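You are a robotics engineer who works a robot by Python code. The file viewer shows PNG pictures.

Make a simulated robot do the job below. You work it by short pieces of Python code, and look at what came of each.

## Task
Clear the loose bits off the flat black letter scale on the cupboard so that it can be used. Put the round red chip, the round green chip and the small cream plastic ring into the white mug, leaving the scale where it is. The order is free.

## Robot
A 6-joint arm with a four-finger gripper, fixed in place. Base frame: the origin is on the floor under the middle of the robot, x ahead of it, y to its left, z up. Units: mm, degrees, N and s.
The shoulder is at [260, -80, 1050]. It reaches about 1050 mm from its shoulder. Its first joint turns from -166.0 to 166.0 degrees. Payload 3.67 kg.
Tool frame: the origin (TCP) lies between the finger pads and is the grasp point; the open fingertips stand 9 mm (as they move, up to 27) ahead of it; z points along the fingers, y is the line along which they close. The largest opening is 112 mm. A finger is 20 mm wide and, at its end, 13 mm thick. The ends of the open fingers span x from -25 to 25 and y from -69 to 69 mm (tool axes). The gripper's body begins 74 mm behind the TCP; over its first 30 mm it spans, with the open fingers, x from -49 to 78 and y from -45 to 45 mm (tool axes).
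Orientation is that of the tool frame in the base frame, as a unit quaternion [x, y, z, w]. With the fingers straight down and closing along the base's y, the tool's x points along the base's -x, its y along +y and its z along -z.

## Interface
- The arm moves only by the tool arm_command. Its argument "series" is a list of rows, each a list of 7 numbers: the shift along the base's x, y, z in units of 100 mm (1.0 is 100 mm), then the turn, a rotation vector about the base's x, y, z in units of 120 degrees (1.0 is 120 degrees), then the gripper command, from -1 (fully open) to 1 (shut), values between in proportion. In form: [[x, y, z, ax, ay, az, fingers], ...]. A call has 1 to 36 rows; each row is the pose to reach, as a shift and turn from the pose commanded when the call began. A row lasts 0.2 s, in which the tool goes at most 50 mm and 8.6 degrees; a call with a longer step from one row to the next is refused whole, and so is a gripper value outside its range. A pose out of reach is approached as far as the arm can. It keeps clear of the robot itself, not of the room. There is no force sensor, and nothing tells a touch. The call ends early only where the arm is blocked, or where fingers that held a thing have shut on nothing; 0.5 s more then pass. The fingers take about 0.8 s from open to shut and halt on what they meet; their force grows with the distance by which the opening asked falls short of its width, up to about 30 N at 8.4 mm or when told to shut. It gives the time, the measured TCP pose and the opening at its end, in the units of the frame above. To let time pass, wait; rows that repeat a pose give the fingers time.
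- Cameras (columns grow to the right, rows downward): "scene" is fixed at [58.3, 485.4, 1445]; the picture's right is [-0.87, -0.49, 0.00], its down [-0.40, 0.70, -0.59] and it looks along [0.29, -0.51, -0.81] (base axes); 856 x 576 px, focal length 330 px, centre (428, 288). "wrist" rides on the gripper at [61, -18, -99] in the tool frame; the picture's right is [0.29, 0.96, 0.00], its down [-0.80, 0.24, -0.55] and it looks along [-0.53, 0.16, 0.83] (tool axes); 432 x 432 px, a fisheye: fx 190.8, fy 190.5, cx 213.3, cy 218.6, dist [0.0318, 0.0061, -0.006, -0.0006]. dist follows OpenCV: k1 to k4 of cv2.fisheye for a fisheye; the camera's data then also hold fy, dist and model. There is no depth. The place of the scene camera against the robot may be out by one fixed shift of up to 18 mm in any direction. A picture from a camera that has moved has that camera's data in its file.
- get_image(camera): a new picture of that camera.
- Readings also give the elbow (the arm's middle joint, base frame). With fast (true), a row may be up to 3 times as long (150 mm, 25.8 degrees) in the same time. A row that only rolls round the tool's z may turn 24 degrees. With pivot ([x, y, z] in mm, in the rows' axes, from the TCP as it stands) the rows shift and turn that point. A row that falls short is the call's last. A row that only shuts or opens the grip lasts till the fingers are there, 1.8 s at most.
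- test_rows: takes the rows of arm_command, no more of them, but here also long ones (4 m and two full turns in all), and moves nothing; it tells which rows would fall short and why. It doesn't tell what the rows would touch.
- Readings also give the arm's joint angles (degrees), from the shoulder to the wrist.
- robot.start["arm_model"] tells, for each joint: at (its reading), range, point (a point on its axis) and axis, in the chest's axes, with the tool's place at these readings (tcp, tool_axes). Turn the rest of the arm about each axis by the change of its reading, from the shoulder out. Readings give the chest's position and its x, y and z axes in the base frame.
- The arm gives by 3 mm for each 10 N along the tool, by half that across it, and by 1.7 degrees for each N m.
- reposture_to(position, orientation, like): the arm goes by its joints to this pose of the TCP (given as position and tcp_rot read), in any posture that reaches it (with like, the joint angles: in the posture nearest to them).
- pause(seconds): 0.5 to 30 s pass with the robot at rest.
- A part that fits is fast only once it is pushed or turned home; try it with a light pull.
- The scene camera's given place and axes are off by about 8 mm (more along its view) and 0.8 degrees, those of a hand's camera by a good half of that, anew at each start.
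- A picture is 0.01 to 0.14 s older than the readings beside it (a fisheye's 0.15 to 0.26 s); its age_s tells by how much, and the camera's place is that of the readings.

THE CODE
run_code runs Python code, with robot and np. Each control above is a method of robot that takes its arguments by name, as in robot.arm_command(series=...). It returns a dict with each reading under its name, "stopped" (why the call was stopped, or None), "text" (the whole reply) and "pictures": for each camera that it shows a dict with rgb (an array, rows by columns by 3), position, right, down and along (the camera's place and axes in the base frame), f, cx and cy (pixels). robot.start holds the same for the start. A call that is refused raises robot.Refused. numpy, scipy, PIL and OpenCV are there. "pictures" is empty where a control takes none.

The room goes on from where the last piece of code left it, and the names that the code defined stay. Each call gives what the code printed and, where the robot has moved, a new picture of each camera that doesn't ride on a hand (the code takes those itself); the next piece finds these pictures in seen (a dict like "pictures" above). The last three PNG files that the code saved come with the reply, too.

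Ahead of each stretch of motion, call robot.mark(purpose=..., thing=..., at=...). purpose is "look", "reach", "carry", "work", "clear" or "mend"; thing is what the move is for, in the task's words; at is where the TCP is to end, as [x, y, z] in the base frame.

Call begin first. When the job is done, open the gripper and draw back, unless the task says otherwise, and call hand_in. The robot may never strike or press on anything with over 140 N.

Request:
begin()

```text
The code runs in /workdir/runs/start0.
clock: 0.0
position: [489.5, 186.9, 1135.1]
tcp_rot: [0.0, 1.0, 0.0, -0.001]
opening: 112.2
joint angles: [-60.8, -8.1, 0.0, 119.9, 0.0, 68.2, 60.8]
elbow: [248.2, -99.8, 1474.8]
chest position: [260.9, -0.4, 1049.1]
chest axes: [[1.0, 0.0, -0.0012], [0.0, 1.0, -0.0001], [0.0012, 0.0001, 1.0]]
at 0 s; pictures: scene
```

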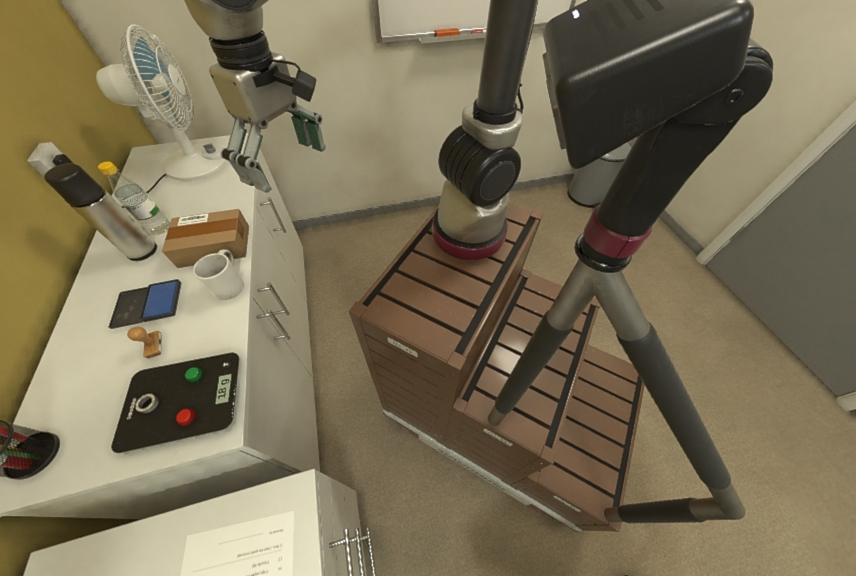

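```python
from PIL import Image
import cv2
print(robot.start.keys())
for k,v in robot.start.items():
    if k not in('pictures',): print(k,v)
s=robot.get_image(camera='scene'); w=robot.get_image(camera='wrist')
S=s['pictures']['scene']; W=w['pictures']['wrist']
for P in (S,W): print({k:v for k,v in P.items() if k!='rgb'})
Image.fromarray(S['rgb']).crop((80,220,320,480)).resize((960,1040),Image.BICUBIC).save('a.png')
Image.fromarray(W['rgb']).resize((1080,1080),Image.BICUBIC).save('b.png')
```

```text
dict_keys(['stopped', 'text', 'clock', 'position', 'tcp_rot', 'opening', 'joint angles', 'elbow', 'chest position', 'chest axes', 'pictures', 'arm_model'])
stopped None
text clock: 0.0
position: [489.5, 186.9, 1135.1]
tcp_rot: [0.0, 1.0, 0.0, -0.001]
opening: 112.2
joint angles: [-60.8, -8.1, 0.0, 119.9, 0.0, 68.2, 60.8]
elbow: [248.2, -99.8, 1474.8]
chest position: [260.9, -0.4, 1049.1]
chest axes: [[1.0, 0.0, -0.0012], [0.0, 1.0, -0.0001], [0.0012, 0.0001, 1.0]]
clock 0.0
position [489.5, 186.9, 1135.1]
tcp_rot [0.0, 1.0, 0.0, -0.001]
opening 112.2
joint angles [-60.8, -8.1, 0.0, 119.9, 0.0, 68.2, 60.8]
elbow [248.2, -99.8, 1474.8]
chest position [260.9, -0.4, 1049.1]
chest axes [[1.0, 0.0, -0.0012], [0.0, 1.0, -0.0001], [0.0012, 0.0001, 1.0]]
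arm_model {'at': [-60.81, -8.06, 0.0, 119.86, 0.02, 68.2, 60.79], 'range': [[-164.0, 164.0], [-84.0, 118.0], [0.0, 0.0], [2.0, 147.0], [-164.0, 164.0], [-115.0, 115.0], [-172.0, 172.0]], 'point': [[-1.1, -80.1, -148.9], [-1.2, -80.1, 1.1], [-10.1, -95.7, 127.0], [-11.4, -97.5, 426.5], [50.3, 13.1, 419.1], [226.5, 186.7, 324.4], [226.5, 186.7, 254.4]], 'axis': [[0.0012, 0.0001, -1.0], [-0.873, 0.4877, -0.001], [0.0, 0.0, 0.0], [-0.873, 0.4877, -0.001], [0.4533, 0.8107, -0.3706], [-0.873, 0.4878, -0.0007], [0.001, 0.0004, -1.0]], 'slides': [False, False, False, False, False, False, False], 'tcp': [226.7, 186.8, 87.9], 'tool_axes': [[-1.0, -0.0003, -0.001], [-0.0003, 1.0, 0.0004], [0.001, 0.0004, -1.0]]}
{'position': array([  58.3,  485.4, 1445. ]), 'right': array([-0.8691, -0.4946,  0.    ]), 'down': array([-0.3995,  0.7021, -0.5895]), 'along': array([ 0.2915, -0.5123, -0.8078]), 'f': 329.7, 'cx': 428.0, 'cy': 288.0, 'age_s': 0.04}
{'position': array([ 429.4,  169. , 1234.1]), 'right': array([-0.2887,  0.9574,  0.0011]), 'down': array([0.7978, 0.24  , 0.5531]), 'along': array([ 0.5294,  0.1606, -0.8331]), 'f': 190.8, 'cx': 213.3, 'cy': 218.6, 'fy': 190.5, 'dist': array([ 0.0318,  0.0061, -0.006 , -0.0006]), 'model': 'fisheye', 'age_s': 0.249}
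at 0 s; pictures: a.png, b.png
```

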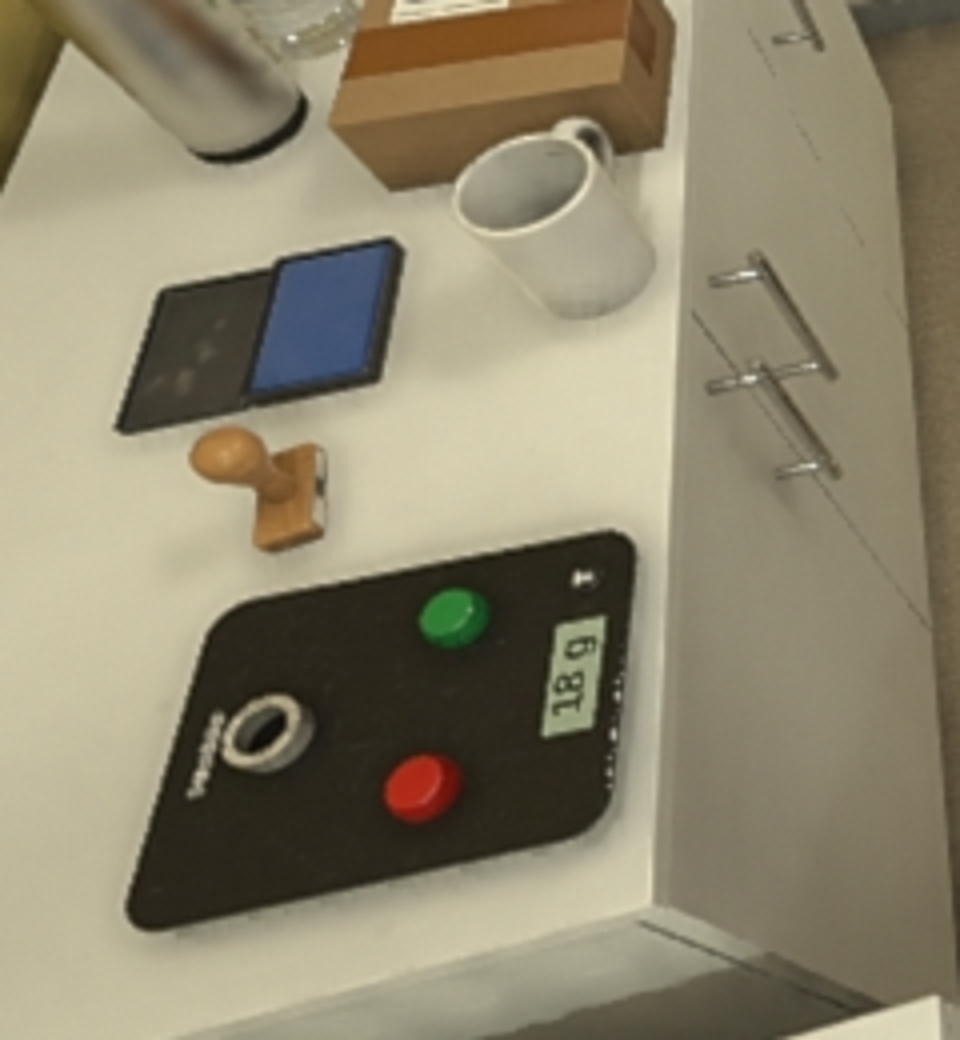

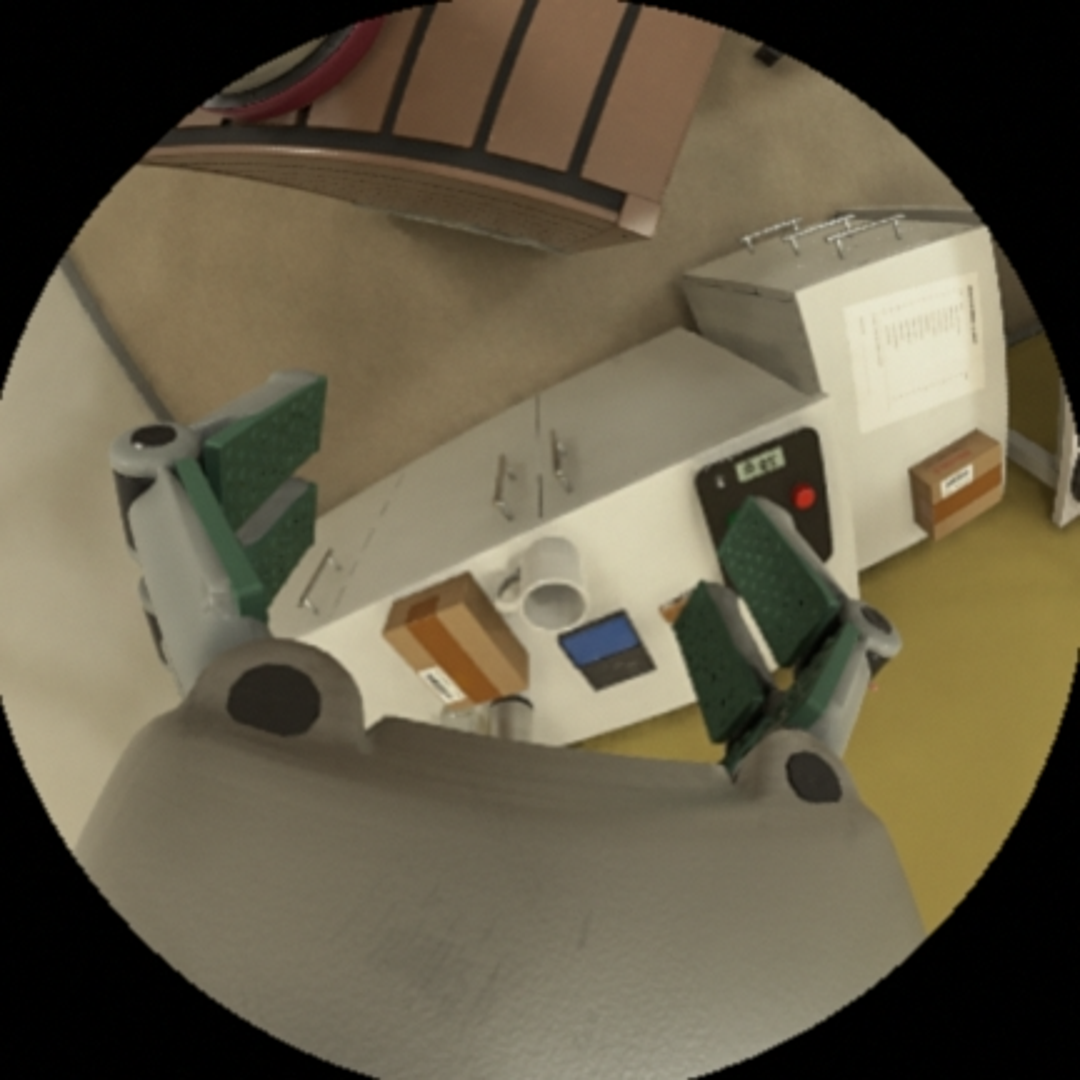

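```python
from scipy.spatial.transform import Rotation as R
def ray(P,u,v):
    if P.get('model')=='fisheye':
        K=np.array([[P['f'],0,P['cx']],[0,P['fy'],P['cy']],[0,0,1.]])
        x,y=cv2.fisheye.undistortPoints(np.array([[[u,v]]],float),K,np.array(P['dist'],float))[0,0]
    else:
        x=(u-P['cx'])/P['f']; y=(v-P['cy'])/P['f']
    d=x*np.array(P['right'])+y*np.array(P['down'])+np.array(P['along'])
    return np.array(P['position'],float), d/np.linalg.norm(d)
def proj(P,X):
    X=np.atleast_2d(np.array(X,float))-P['position']
    c=np.stack([X@P['right'],X@P['down'],X@P['along']],1)
    if P.get('model')=='fisheye':
        r=np.hypot(c[:,0],c[:,1]); th=np.arctan2(r,c[:,2]); k=P['dist']
        td=th*(1+k[0]*th**2+k[1]*th**4+k[2]*th**6+k[3]*th**8)
        return np.stack([P['cx']+P['f']*td*c[:,0]/r,P['cy']+P['fy']*td*c[:,1]/r],1)
    return np.stack([P['cx']+P['f']*c[:,0]/c[:,2],P['cy']+P['f']*c[:,1]/c[:,2]],1)
def tri(*rs):
    A=np.zeros((3,3));b=np.zeros(3)
    for o,d in rs:
        M=np.eye(3)-np.outer(d,d);A+=M;b+=M@o
    X=np.linalg.solve(A,b)
    return X,[round(float(np.linalg.norm(np.cross(X-o,d))),1) for o,d in rs]
def onz(P,u,v,z):
    o,d=ray(P,u,v);return o+d*(z-o[2])/d[2]
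def crop(P,box,sc,name):
    im=Image.fromarray(P['rgb']).crop(box); im=im.resize((im.width*sc,im.height*sc),Image.BICUBIC); im.save(name); return im
np.set_printoptions(precision=1,suppress=True)
sa=lambda x,y:(80+(x+.5)/4-.5,220+(y+.5)/4-.5)
wb=lambda x,y:((x+.5)/2.5-.5,(y+.5)/2.5-.5)
pairs={'red':((417,787),(805,497)),'mugrim':((523,185),(554,606)),'disp':((574,677),(760,464)),'T':((583,578),(720,482)),'corner':((657,905),(827,396)),'pad':((118,432),(655,667)),'pad2':((160,290),(597,690)),'box':((330,125),(529,659))}
for k,(a,b) in pairs.items():
    print(k,*tri(ray(S,*sa(*a)),ray(W,*wb(*b))))
crop(W,(180,140,360,300),6,'a.png')
crop(S,(100,340,260,460),7,'b.png')
crop(S,(180,0,340,200),5,'c.png')
```

```text
red [568.9 566.8 756.9] [5.8, 5.8]
mugrim [766.8 296.3 826. ] [7.2, 7.2]
disp [553.7 489.4 746.6] [5.7, 5.7]
T [590.7 448.6 751.4] [5.9, 5.9]
corner [444.5 549.7 719.2] [4.0, 4.0]
pad [924.7 523.6 731.5] [9.0, 9.0]
pad2 [993.6 448.2 740.1] [9.4, 9.4]
box [910.2 313.3 804.1] [28.3, 28.3]
at 0 s; pictures: a.png, b.png, c.png
```

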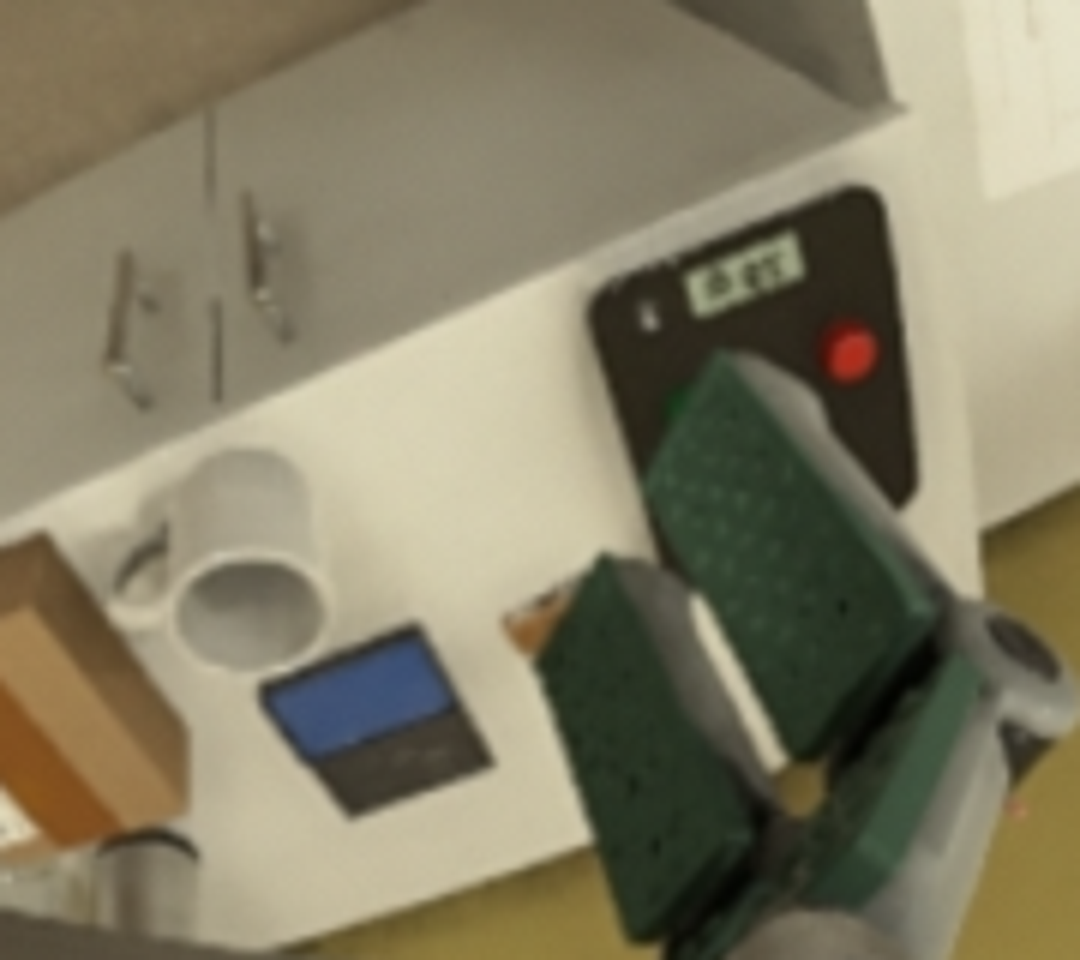

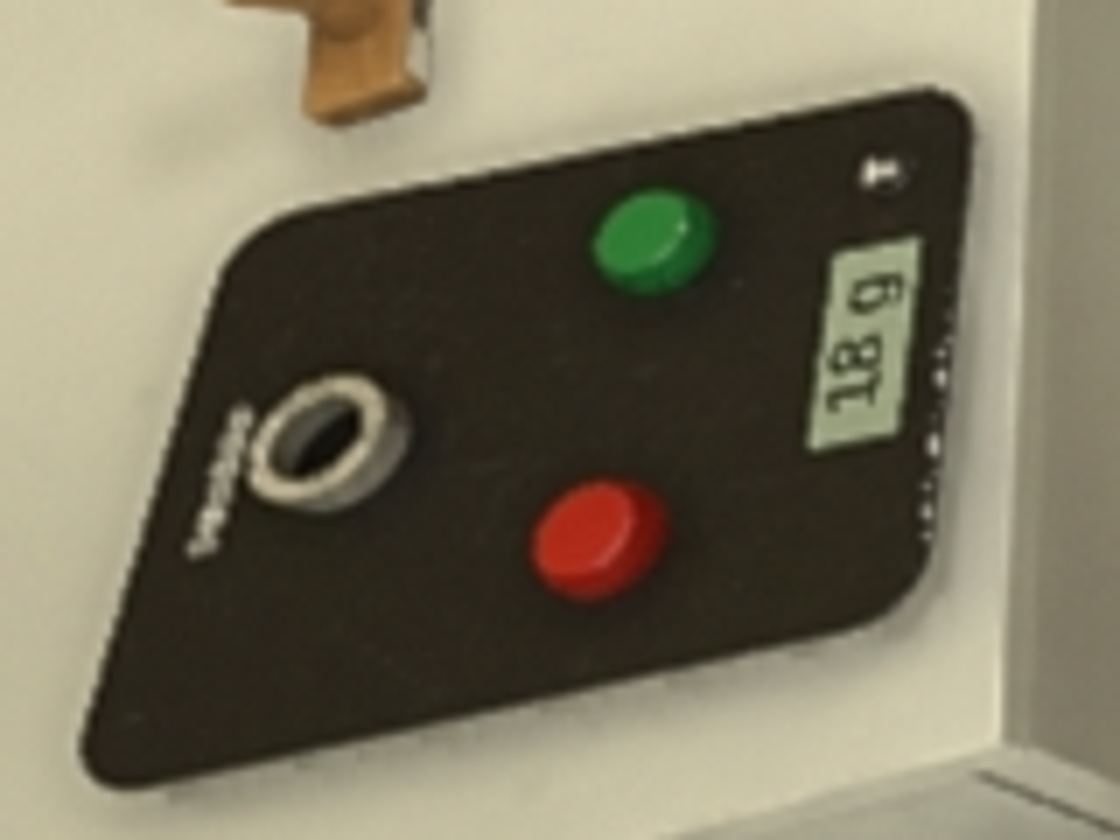

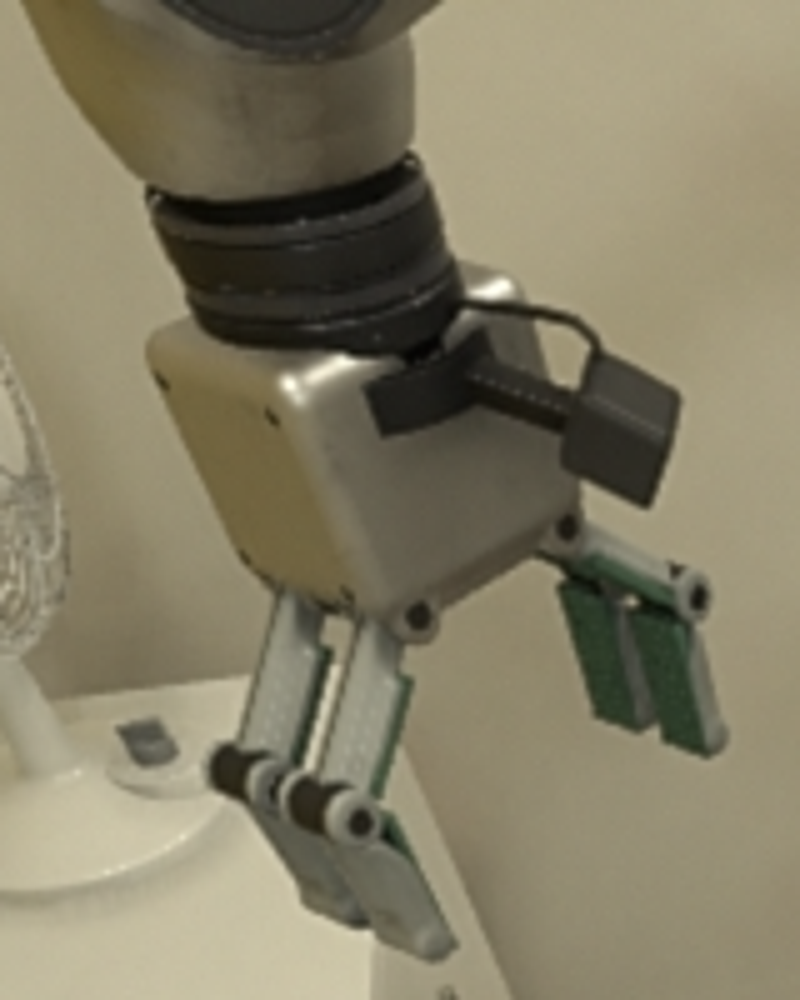

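```python
sb=lambda x,y:(100+(x+.5)/7-.5,340+(y+.5)/7-.5)
for k,p in {'red':(585,533),'green':(643,235),'ring':(320,437)}.items(): print(k,onz(S,*sb(*p),758))
print('red dia',np.linalg.norm(onz(S,*sb(535,550),758)-onz(S,*sb(636,515),758)))
print('ring dia',np.linalg.norm(onz(S,*sb(248,462),758)-onz(S,*sb(392,412),758)))
for p in [(960,85),(235,220),(70,800),(925,600)]: print('scale',onz(S,*sb(*p),748))
wa=lambda x,y:(180+(x+.5)/6-.5,140+(y+.5)/6-.5)
for p in [(168,612),(334,612),(250,553),(250,676),(177,612),(326,612)]: print('mug',onz(W,*wa(*p),826))
print('stamp',onz(S,*sa(290,500),745),onz(S,*sa(228,455),800))
sc=lambda x,y:(180+(x+.5)/5-.5,(y+.5)/5-.5)
p0=np.array(robot.start['position']);R0=R.from_quat(robot.start['tcp_rot'])
for t in [(25,56,9),(25,-56,9),(-25,-56,9),(5,-56,9),(-5,-56,9),(5,56,9),(-5,56,9),(-25,56,9)]:
    X=p0+R0.apply(t); uv=proj(S,X)[0]; uw=proj(W,X)[0]
    print(t,(uv-[180,0]+.5)*5-.5,(uw+.5)*2.5-.5)
```

```text
red [576.9 569.6 758. ]
green [639.3 502.5 758. ]
ring [668.5 590.4 758. ]
red dia 26.605861127598928
ring dia 37.922213667730176
scale [601.7 417.6 748. ]
scale [764.  563.2 748. ]
scale [645.2 686.5 748. ]
scale [483.5 534.7 748. ]
mug [767.6 254.7 826. ]
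mug [745.4 329.4 826. ]
mug [723.4 280.5 826. ]
mug [795.9 304.4 826. ]
mug [766.3 258.7 826. ]
mug [746.5 325.7 826. ]
stamp [789.9 502.4 745. ] [787.2 501.  800. ]
(25, 56, 9) [473.9 965.6] [757.  495.8]
(25, -56, 9) [716.7 782.1] [336.4 374.7]
(-25, -56, 9) [605.  741.6] [321.4 543.7]
(5, -56, 9) [671.3 765.7] [327.8 449.5]
(-5, -56, 9) [649.  757.6] [324.9 483.3]
(5, 56, 9) [426.1 945.1] [723.7 554. ]
(-5, 56, 9) [402.7 935.1] [707.9 580.5]
(-25, 56, 9) [356.6 915.3] [678.1 628. ]
at 0 s; pictures: none, as the robot has not moved
```

```python
cmd=np.array(robot.start['position'],float); gcur=-1.0
G=lambda o:1-2*o/112.
def path_rows(pts,g1,vmax=45,acc=16,blend=40,gspan=(0,1)):
    P=[cmd.copy()]+[np.array(p,float) for p in pts]
    dense=[P[0]]
    for i in range(1,len(P)-1):
        a,b,c=P[i-1],P[i],P[i+1]
        la,lc=np.linalg.norm(b-a),np.linalg.norm(c-b)
        ra=min(blend,la*(0.7 if i==1 else .5)); rc=min(blend,lc*(0.7 if i==len(P)-2 else .5))
        s_,e_=b+(a-b)/la*ra,b+(c-b)/lc*rc
        for t in np.linspace(0,1,15): dense.append((1-t)**2*s_+2*t*(1-t)*b+t*t*e_)
    dense.append(P[-1]); dense=np.array(dense)
    s=np.r_[0,np.cumsum(np.linalg.norm(np.diff(dense,axis=0),axis=1))];L=s[-1]
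    n=1
    while True:
        v=np.array([min(vmax,acc*(i+.7),acc*(n-i-.4)) for i in range(n)])
        if v.sum()>=L:break
        n+=1
    ss=np.cumsum(v)*L/v.sum()
    rows=[]
    for q in ss:
        p=np.array([np.interp(q,s,dense[:,k]) for k in range(3)])
        f=np.clip((q/L-gspan[0])/(gspan[1]-gspan[0]),0,1)
        rows.append([*((p-cmd)/100).tolist(),0,0,0,float(gcur+(g1-gcur)*f)])
    return rows
def go(pts,g1=None,**kw):
    global cmd,gcur
    if g1 is None:g1=gcur
    rows=path_rows(pts,g1,**kw)
    r=robot.arm_command(series=rows)
    cmd=np.array(pts[-1],float);gcur=g1
    print(len(rows),'rows',r['stopped'],r['position'],r['tcp_rot'],r['opening'],r['clock'])
    return r
def grip(g):
    global gcur
    r=robot.arm_command(series=[[0,0,0,0,0,0,g]]);gcur=g
    print('grip',r['stopped'],r['position'],r['opening'],r['clock']);return r
def wrist():
    r=robot.get_image(camera='wrist');P=dict(r['pictures']['wrist']);P['tcp']=np.array(r['position']);P['q']=np.array(r['tcp_rot']);P['open']=r['opening'];return P
print(w.keys())
for tgt in ([570,565,775],[668,590,775],[757,292,860]):
    print(robot.test_rows(series=path_rows([tgt],0))['text'])
robot.mark(purpose='reach',thing='round red chip',at=[570,565,850])
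r=go([[570,565,930],[570,565,850]],G(56),blend=90,gspan=(0,.6))
W1=wrist()
Image.fromarray(W1['rgb']).resize((1080,1080),Image.BICUBIC).save('b.png')
```

```text
dict_keys(['stopped', 'text', 'taken', 'pictures'])
every row is in reach
every row is in reach
every row is in reach
14 rows None [568.9, 565.3, 850.8] [0.0, 1.0, 0.001, 0.0] 56.8 4.0
Traceback (most recent call last):
  File "code4", line 46, in <module>
    W1=wrist()
  File "code4", line 40, in wrist
    r=robot.get_image(camera='wrist');P=dict(r['pictures']['wrist']);P['tcp']=np.array(r['position']);P['q']=np.array(r['tcp_rot']);P['open']=r['opening'];return P
                                                                                       ~^^^^^^^^^^^^
KeyError: 'position'
at 4 s; pictures: scene
```

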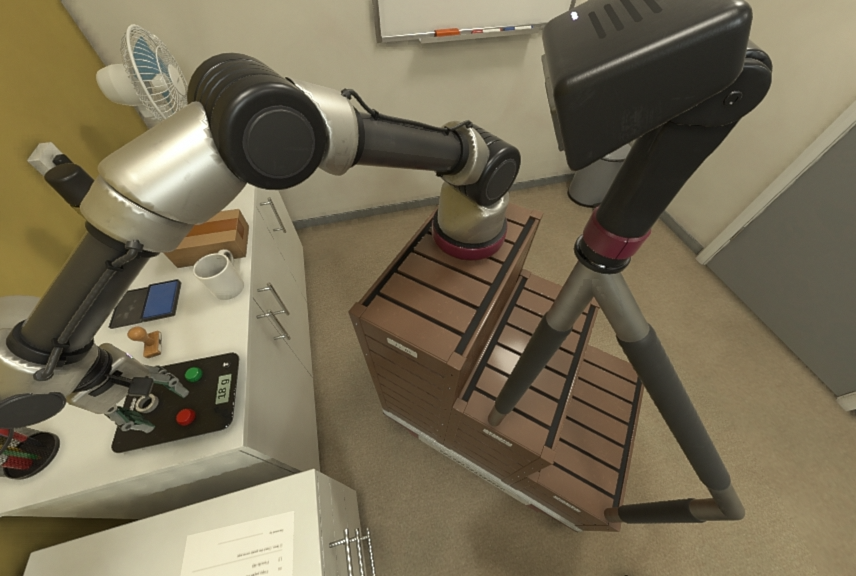

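```python
def wrist(r):
    q=robot.get_image(camera='wrist');P=dict(q['pictures']['wrist']);P['tcp']=np.array(r['position']);P['q']=np.array(r['tcp_rot']);P['open']=r['opening'];return P
W1=wrist(r); S1=seen['scene']
W0=dict(W);W0['tcp']=p0;W0['q']=np.array(robot.start['tcp_rot']);W0['open']=112.2
print({k:v for k,v in W1.items() if k!='rgb'})
Image.fromarray(W1['rgb']).resize((1296,1296),Image.BICUBIC).save('a.png')
crop(W1,(130,90,310,270),7,'b.png')
crop(S1,(100,340,260,460),7,'c.png')
```

```text
{'position': array([508.5, 547. , 950.7]), 'right': array([-0.3,  1. ,  0. ]), 'down': array([0.8, 0.2, 0.6]), 'along': array([ 0.5,  0.2, -0.8]), 'f': 190.8, 'cx': 213.3, 'cy': 218.6, 'fy': 190.5, 'dist': array([ 0.,  0., -0., -0.]), 'model': 'fisheye', 'age_s': 0.245, 'tcp': array([568.9, 565.3, 850.8]), 'q': array([0., 1., 0., 0.]), 'open': 56.8}
at 4 s; pictures: a.png, b.png, c.png
```

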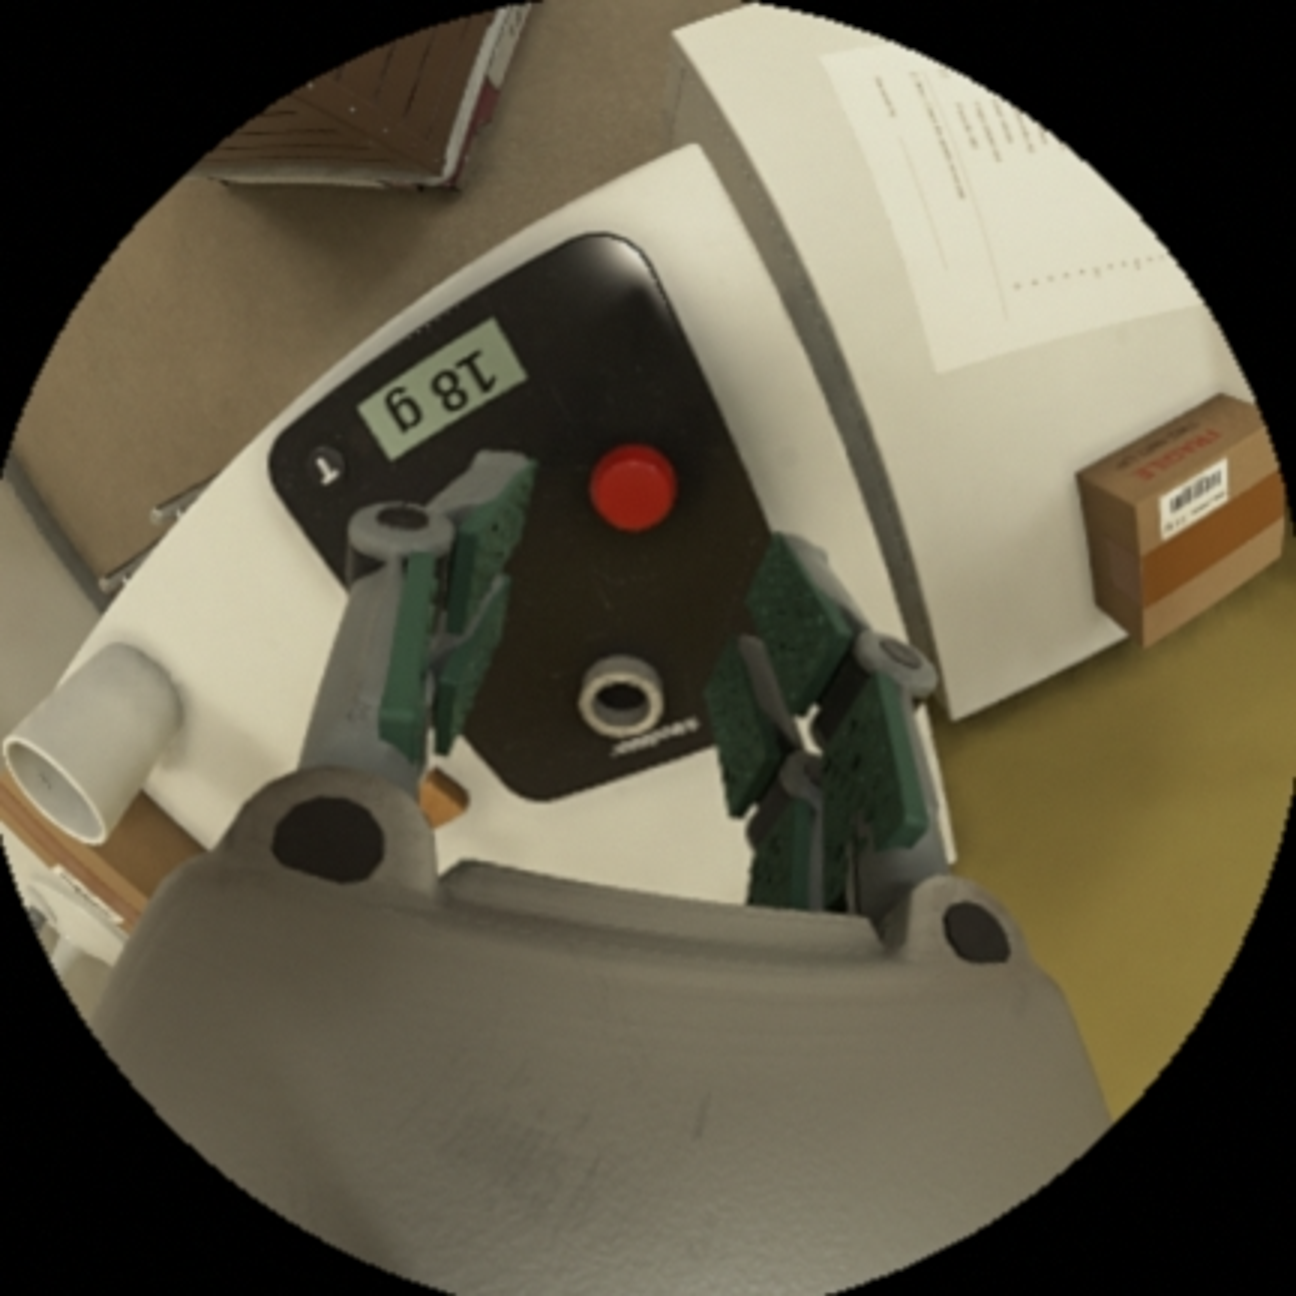

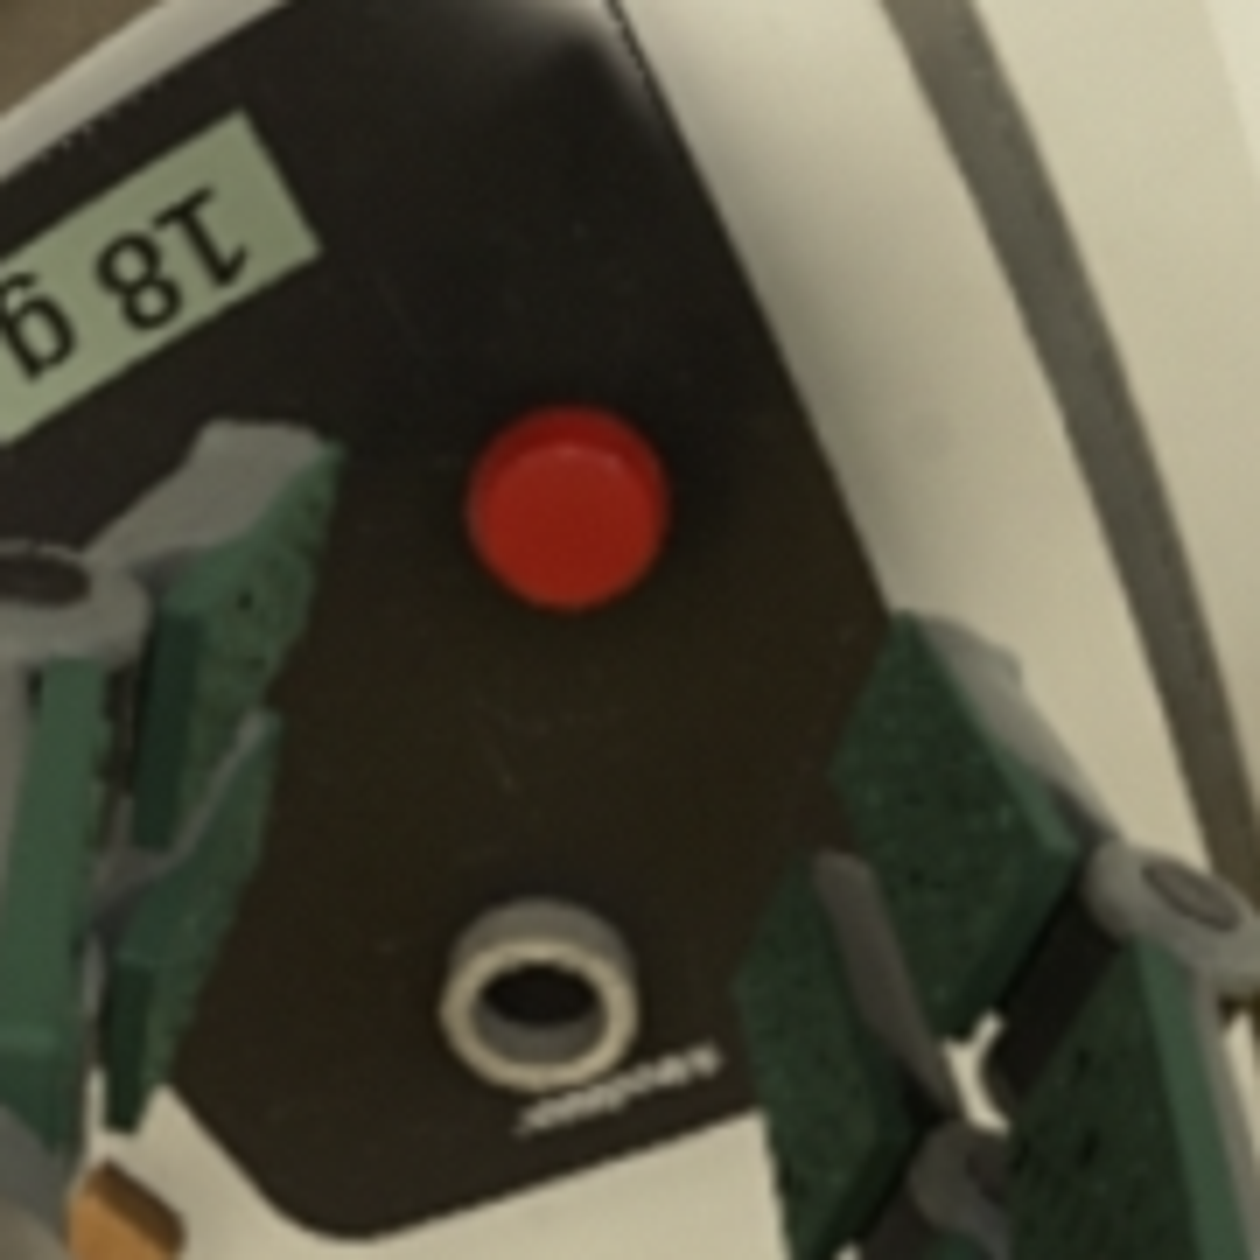

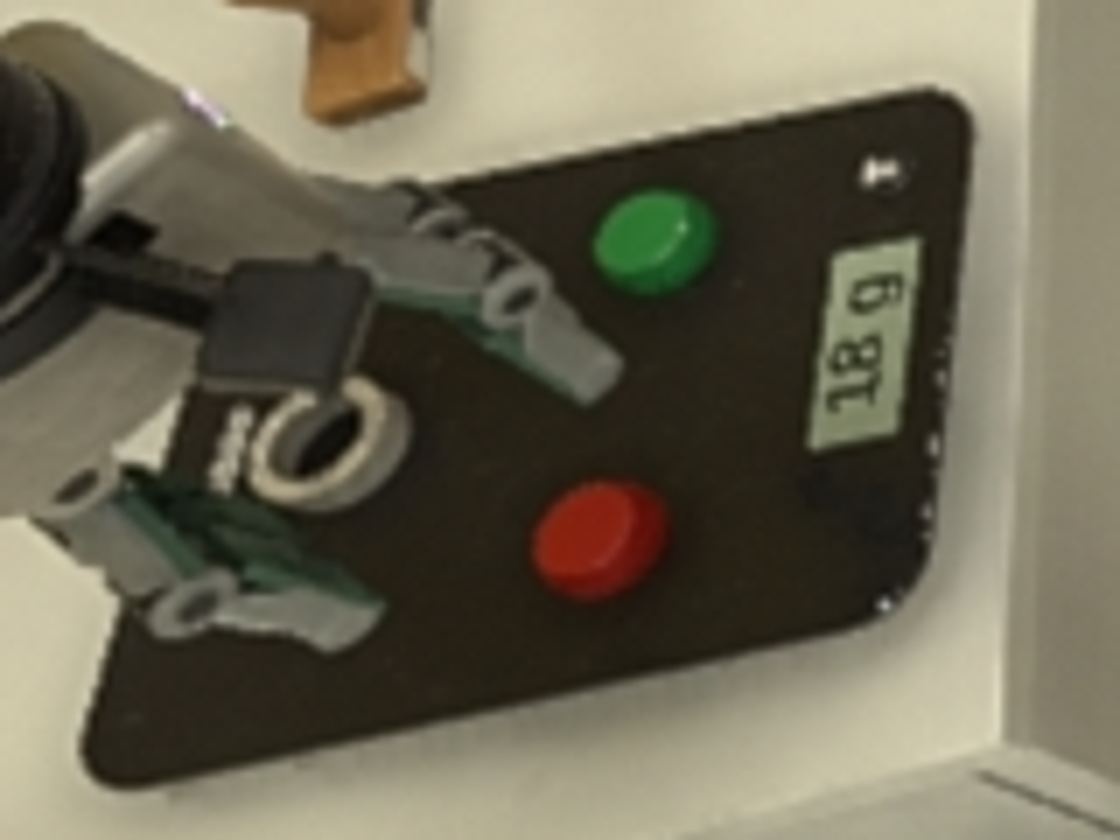

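```python
crop(W0,(260,140,360,270),10,'a.png')
crop(W0,(60,130,260,270),6,'b.png')
crop(W1,(0,90,190,290),6,'c.png')
```

```text
at 4 s; pictures: a.png, b.png, c.png
```

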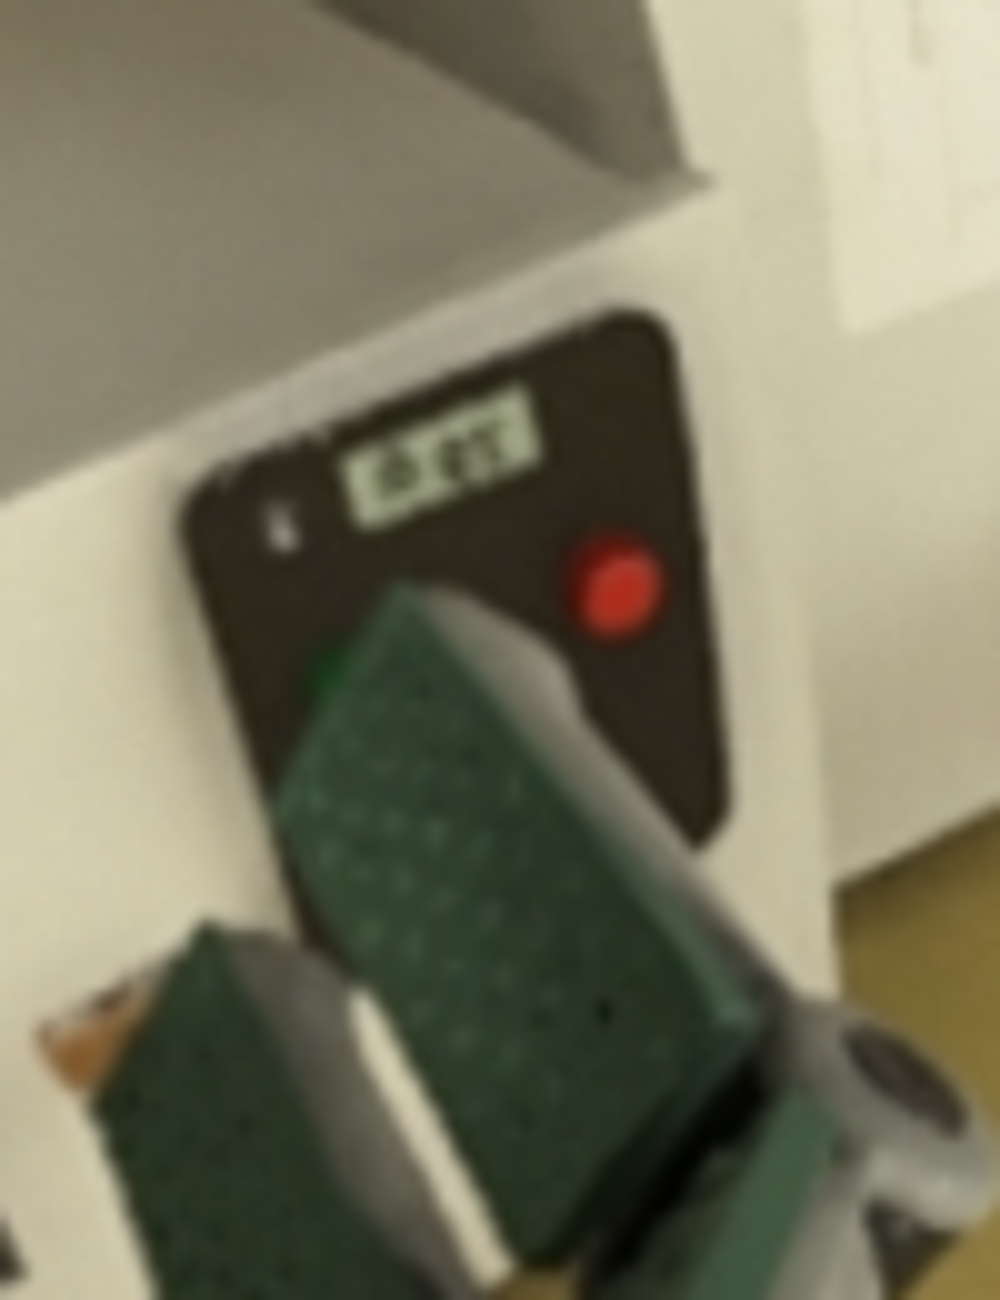

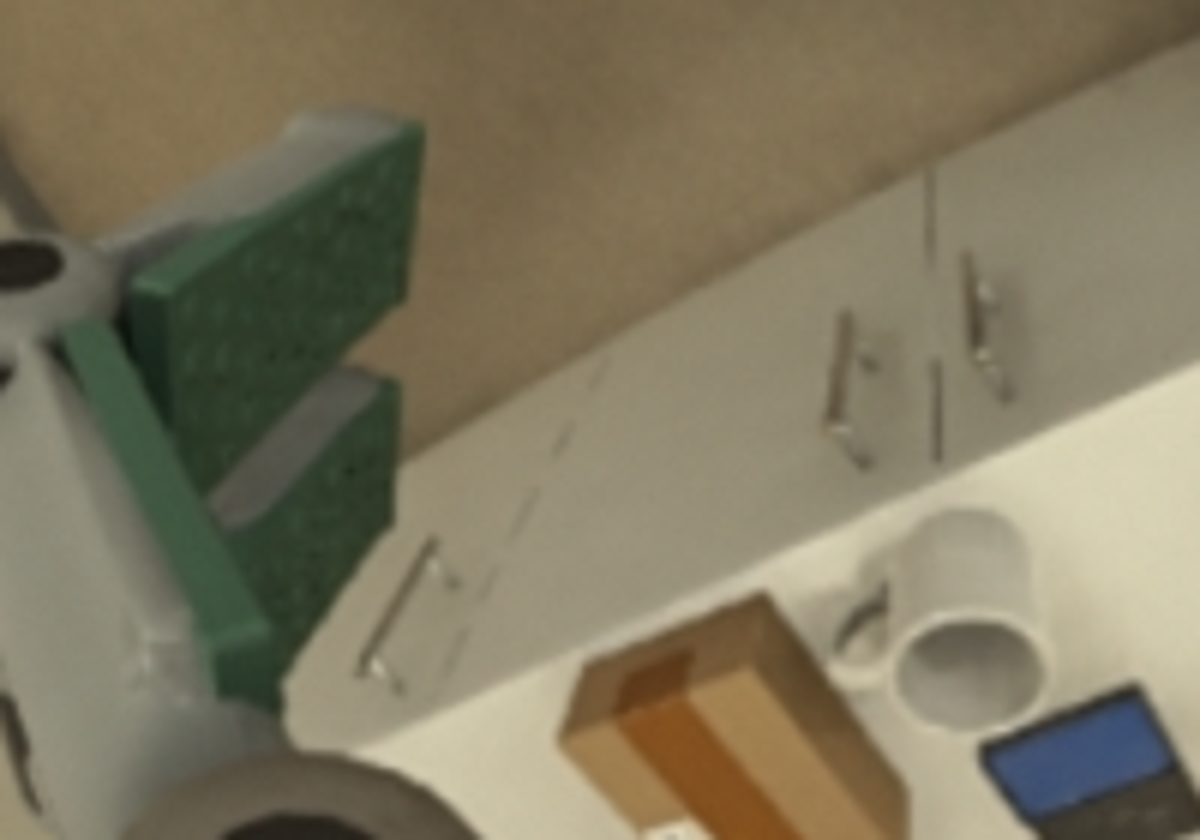

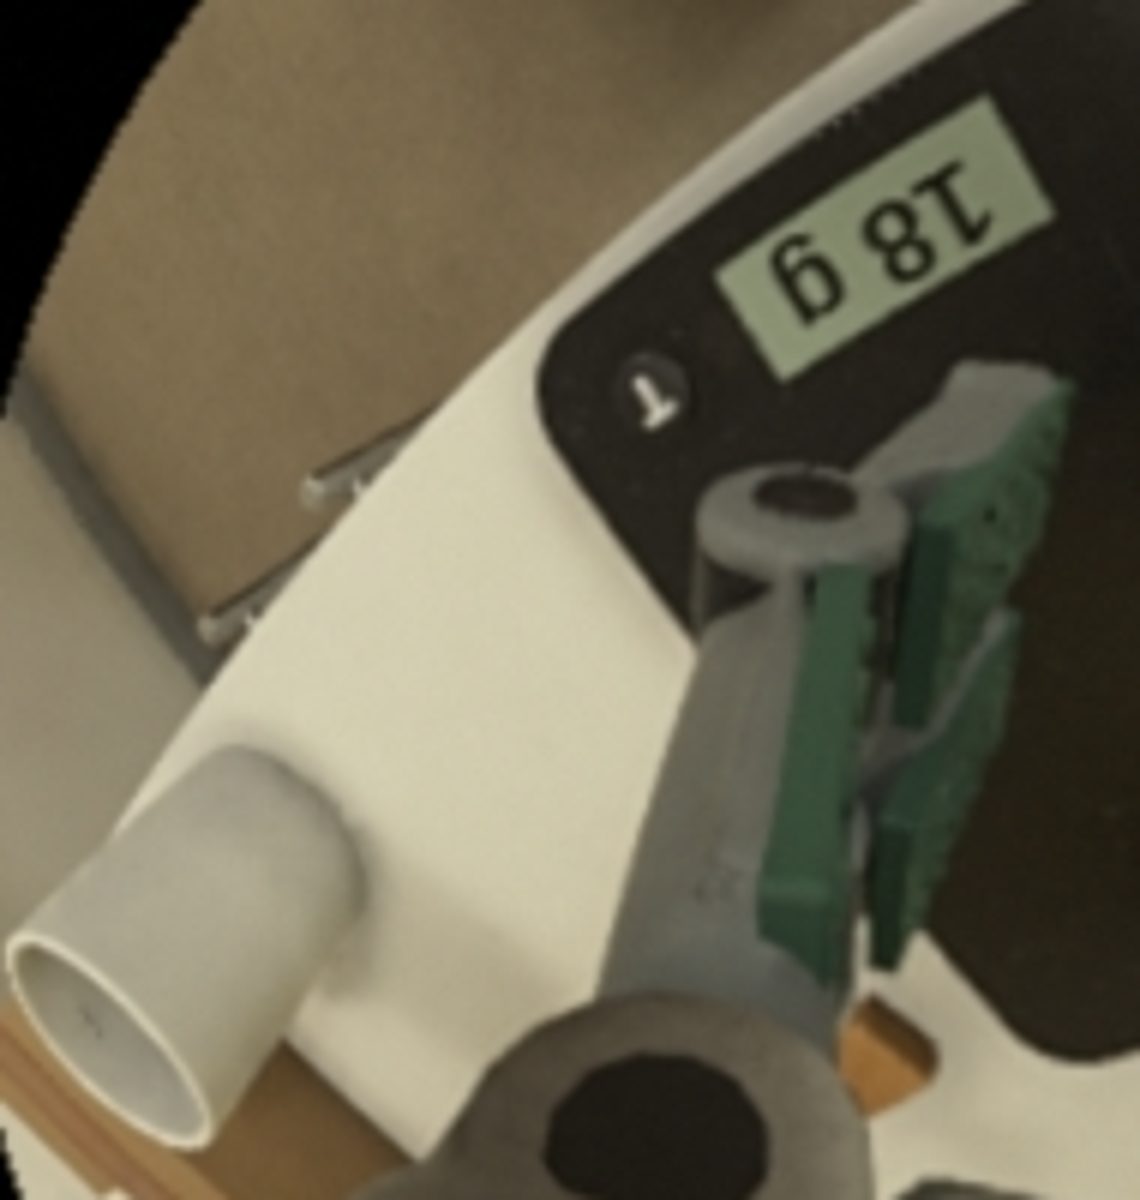

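```python
from scipy.optimize import least_squares
def cp(x0,y0,s): return lambda x,y:(x0+(x+.5)/s-.5,y0+(y+.5)/s-.5)
w0a=cp(260,140,10);w0b=cp(60,130,6);w1b=cp(130,90,7);w1c=cp(0,90,6);w1a=cp(0,0,3)
cams={'S':S,'W0':W0,'W1':W1}
obs={'A':{'W1':w1c(990,93),'W0':w0a(528,384),'S':sb(897,440)},
'B':{'W1':w1c(1057,215),'W0':w0a(545,462),'S':sb(808,452)},
'C':{'W1':w1c(785,383),'W0':w0a(360,532),'S':sb(834,250)},
'D':{'W1':w1c(713,272),'W0':w0a(338,457),'S':sb(922,237)},
'T':{'W1':w1c(654,405),'W0':w0a(282,530),'S':sb(880,172)},
'red':{'W1':w1b(567,525),'W0':w0a(620,594),'S':sb(585,535)},
'ring':{'W1':w1b(540,1015),'S':sb(320,438)},
'corner':{'W1':w1a(697,143),'W0':w0a(716,183),'S':sb(1002,745)},
'mug':{'W1':w1c(110,1040),'W0':w0b(970,673),'S':sa(523,185)},
'cab':{'W1':w1a(672,33),'W0':wb(795,294),'S':(315,469)},
'p1':{'W1':w1a(820,56),'W0':wb(843,307),'S':(294,511)},
'p2':{'W1':w1a(937,373),'W0':w0a(845,335),'S':(187,535)},
'pad':{'S':sa(115,433),'W0':wa(495,765)},'pad2':{'S':sa(160,290),'W0':wa(352,817)}}
# finger observations: (camera, pose, x code, side, uv)
fo=[('W0','W0',2,1,w0a(402,580)),('W0','W0',1,1,w0a(275,812)),('W0','W0',-1,1,w0a(207,922)),('W0','W0',-2,1,w0a(93,1108)),
('W0','W0',2,-1,w0b(424,125)),('W0','W0',1,-1,w0b(405,302)),('W0','W0',-1,-1,w0b(400,380)),('W0','W0',-2,-1,w0b(393,524)),
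('W1','W1',2,-1,w1b(345,447)),('W1','W1',-1,-1,w1b(280,712)),('W1','W1',-2,-1,w1b(262,860)),
('W1','W1',2,1,w1b(897,612)),('W1','W1',1,1,w1b(830,770)),('W1','W1',-1,1,w1b(803,858)),('W1','W1',-2,1,w1b(733,985)),
('S','W0',2,-1,sc(706,757)),('S','W0',1,-1,sc(662,740)),('S','W0',-1,-1,sc(636,732)),('S','W0',-2,-1,sc(594,716)),('S','W0',2,1,sc(457,943)),
('S','W1',2,-1,sb(585,405)),('S','W1',2,1,sb(386,603))]
def corr(P,x):
    Q=dict(P)
    if 'tcp' in P:
        Rt=R.from_quat(P['q']);dt=Rt.apply(x[0:3]);dr=R.from_rotvec(Rt.apply(np.radians(x[3:6])))
    else: dt=x[6:9];dr=R.from_rotvec(np.radians(x[9:12]))
    Q['position']=P['position']+dt
    for k in('right','down','along'):Q[k]=dr.apply(P[k])
    return Q
def fit():
    names=list(obs)
    x0=np.r_[np.zeros(12),25,5,9,25,np.concatenate([tri(*[ray(cams[c],*uv) for c,uv in obs[n].items()])[0] for n in names])]
    def res(x):
        C={k:corr(P,x) for k,P in cams.items()};o=[]
        for i,n in enumerate(names):
            for c,uv in obs[n].items(): o+=list((proj(C[c],x[16+3*i:19+3*i])[0]-uv)/.5)
        for c,p,xc,sd,uv in fo:
            P=cams[p];t=[np.sign(xc)*(x[12] if abs(xc)==2 else x[13]),sd*P['open']/2,x[14] if p=='W0' else x[15]]
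            o+=list((proj(C[c],P['tcp']+R.from_quat(P['q']).apply(t))[0]-uv)/.7)
        o+=list(x[0:3]/3)+list(x[3:6]/.4)+list(x[6:9]/12)+list(x[9:12]/.7)+[(x[12]-25)/1,(x[13]-5)/1,(x[14]-9)/.5]
        z=x[18:30:3];o+=list((z-z.mean())/.3)
        return np.array(o)
    f=least_squares(res,x0,loss='soft_l1');x=f.x
    sd=np.sqrt(np.diag(np.linalg.inv(f.jac.T@f.jac)))
    print('rms',np.sqrt(np.mean(f.fun**2)),'max',np.abs(f.fun).max());print(np.round(x[:16],2).tolist(),sd[:16])
    pts={n:x[16+3*i:19+3*i] for i,n in enumerate(names)}
    for i,n in enumerate(names):print(n,pts[n],sd[16+3*i:19+3*i])
    return x,pts
X,pts=fit()
```

```text
rms 0.5834338737064264 max 2.0445841672128324
[0.61, 1.96, 0.53, -0.22, -0.16, 0.03, 7.08, -0.08, -5.38, 0.04, 0.71, -0.35, 24.52, 5.04, 8.98, 24.9] [0.4 0.3 0.7 0.1 0.2 0.1 2.6 3.8 2.  0.2 0.2 0.2 0.2 0.2 0.5 0.8]
A [519.7 503.1 748.4] [0.7 0.7 1.3]
B [538.1 519.3 748.4] [0.7 0.6 1.3]
C [579.6 474.5 748.4] [0.9 0.7 1.3]
D [560.9 457.4 748.3] [0.8 0.7 1.3]
T [587.9 448.8 750.8] [1.1 0.8 1.7]
red [566.6 565.  759. ] [1.1 0.7 2.7]
ring [657.8 585.8 757.1] [13.2  3.  16.7]
corner [438.9 549.8 727.3] [0.8 0.6 1.8]
mug [761.9 296.7 822.6] [1.5 1.2 1.5]
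cab [331.3 516.2 595. ] [1.5 1.  2.5]
p1 [315.5 597.9 599.7] [1.2 1.  2.2]
p2 [473.8 732.8 603.8] [1.  1.4 2.8]
pad [913.9 521.6 735.6] [4.6 2.  4.5]
pad2 [983.3 445.6 741. ] [5.7 2.1 5.2]
at 4 s; pictures: none, as the robot has not moved
```

```python
C1=corr(W1,X);CS=corr(S,X)
print('red d',np.linalg.norm(onz(C1,*w1b(467,515),756)-onz(C1,*w1b(668,515),756)))
print('ring d',np.linalg.norm(onz(C1,*w1b(441,1010),759)-onz(C1,*w1b(639,1010),759)))
print('green',onz(CS,*sb(643,235),759),'ring',onz(CS,*sb(320,438),759),onz(C1,*w1b(540,1015),759))
off=np.array(r['position'])-cmd
robot.mark(purpose='reach',thing='round red chip',at=[566.6,565,778])
r=go([np.array([566.6,565,778.2])-off],acc=10)
W2=wrist(r)
crop(W2,(100,80,320,300),6,'a.png')
Image.fromarray(W2['rgb']).resize((1296,1296),Image.BICUBIC).save('b.png')
```

```text
red d 30.13193579617781
ring d 36.23427526410012
green [626.9 499.1 759. ] ring [655.5 585.2 759. ] [656.5 585.8 759. ]
6 rows None [565.4, 564.5, 778.5] [0.0, 1.0, 0.001, -0.001] 56.8 5.7
at 6 s; pictures: scene, a.png, b.png
```

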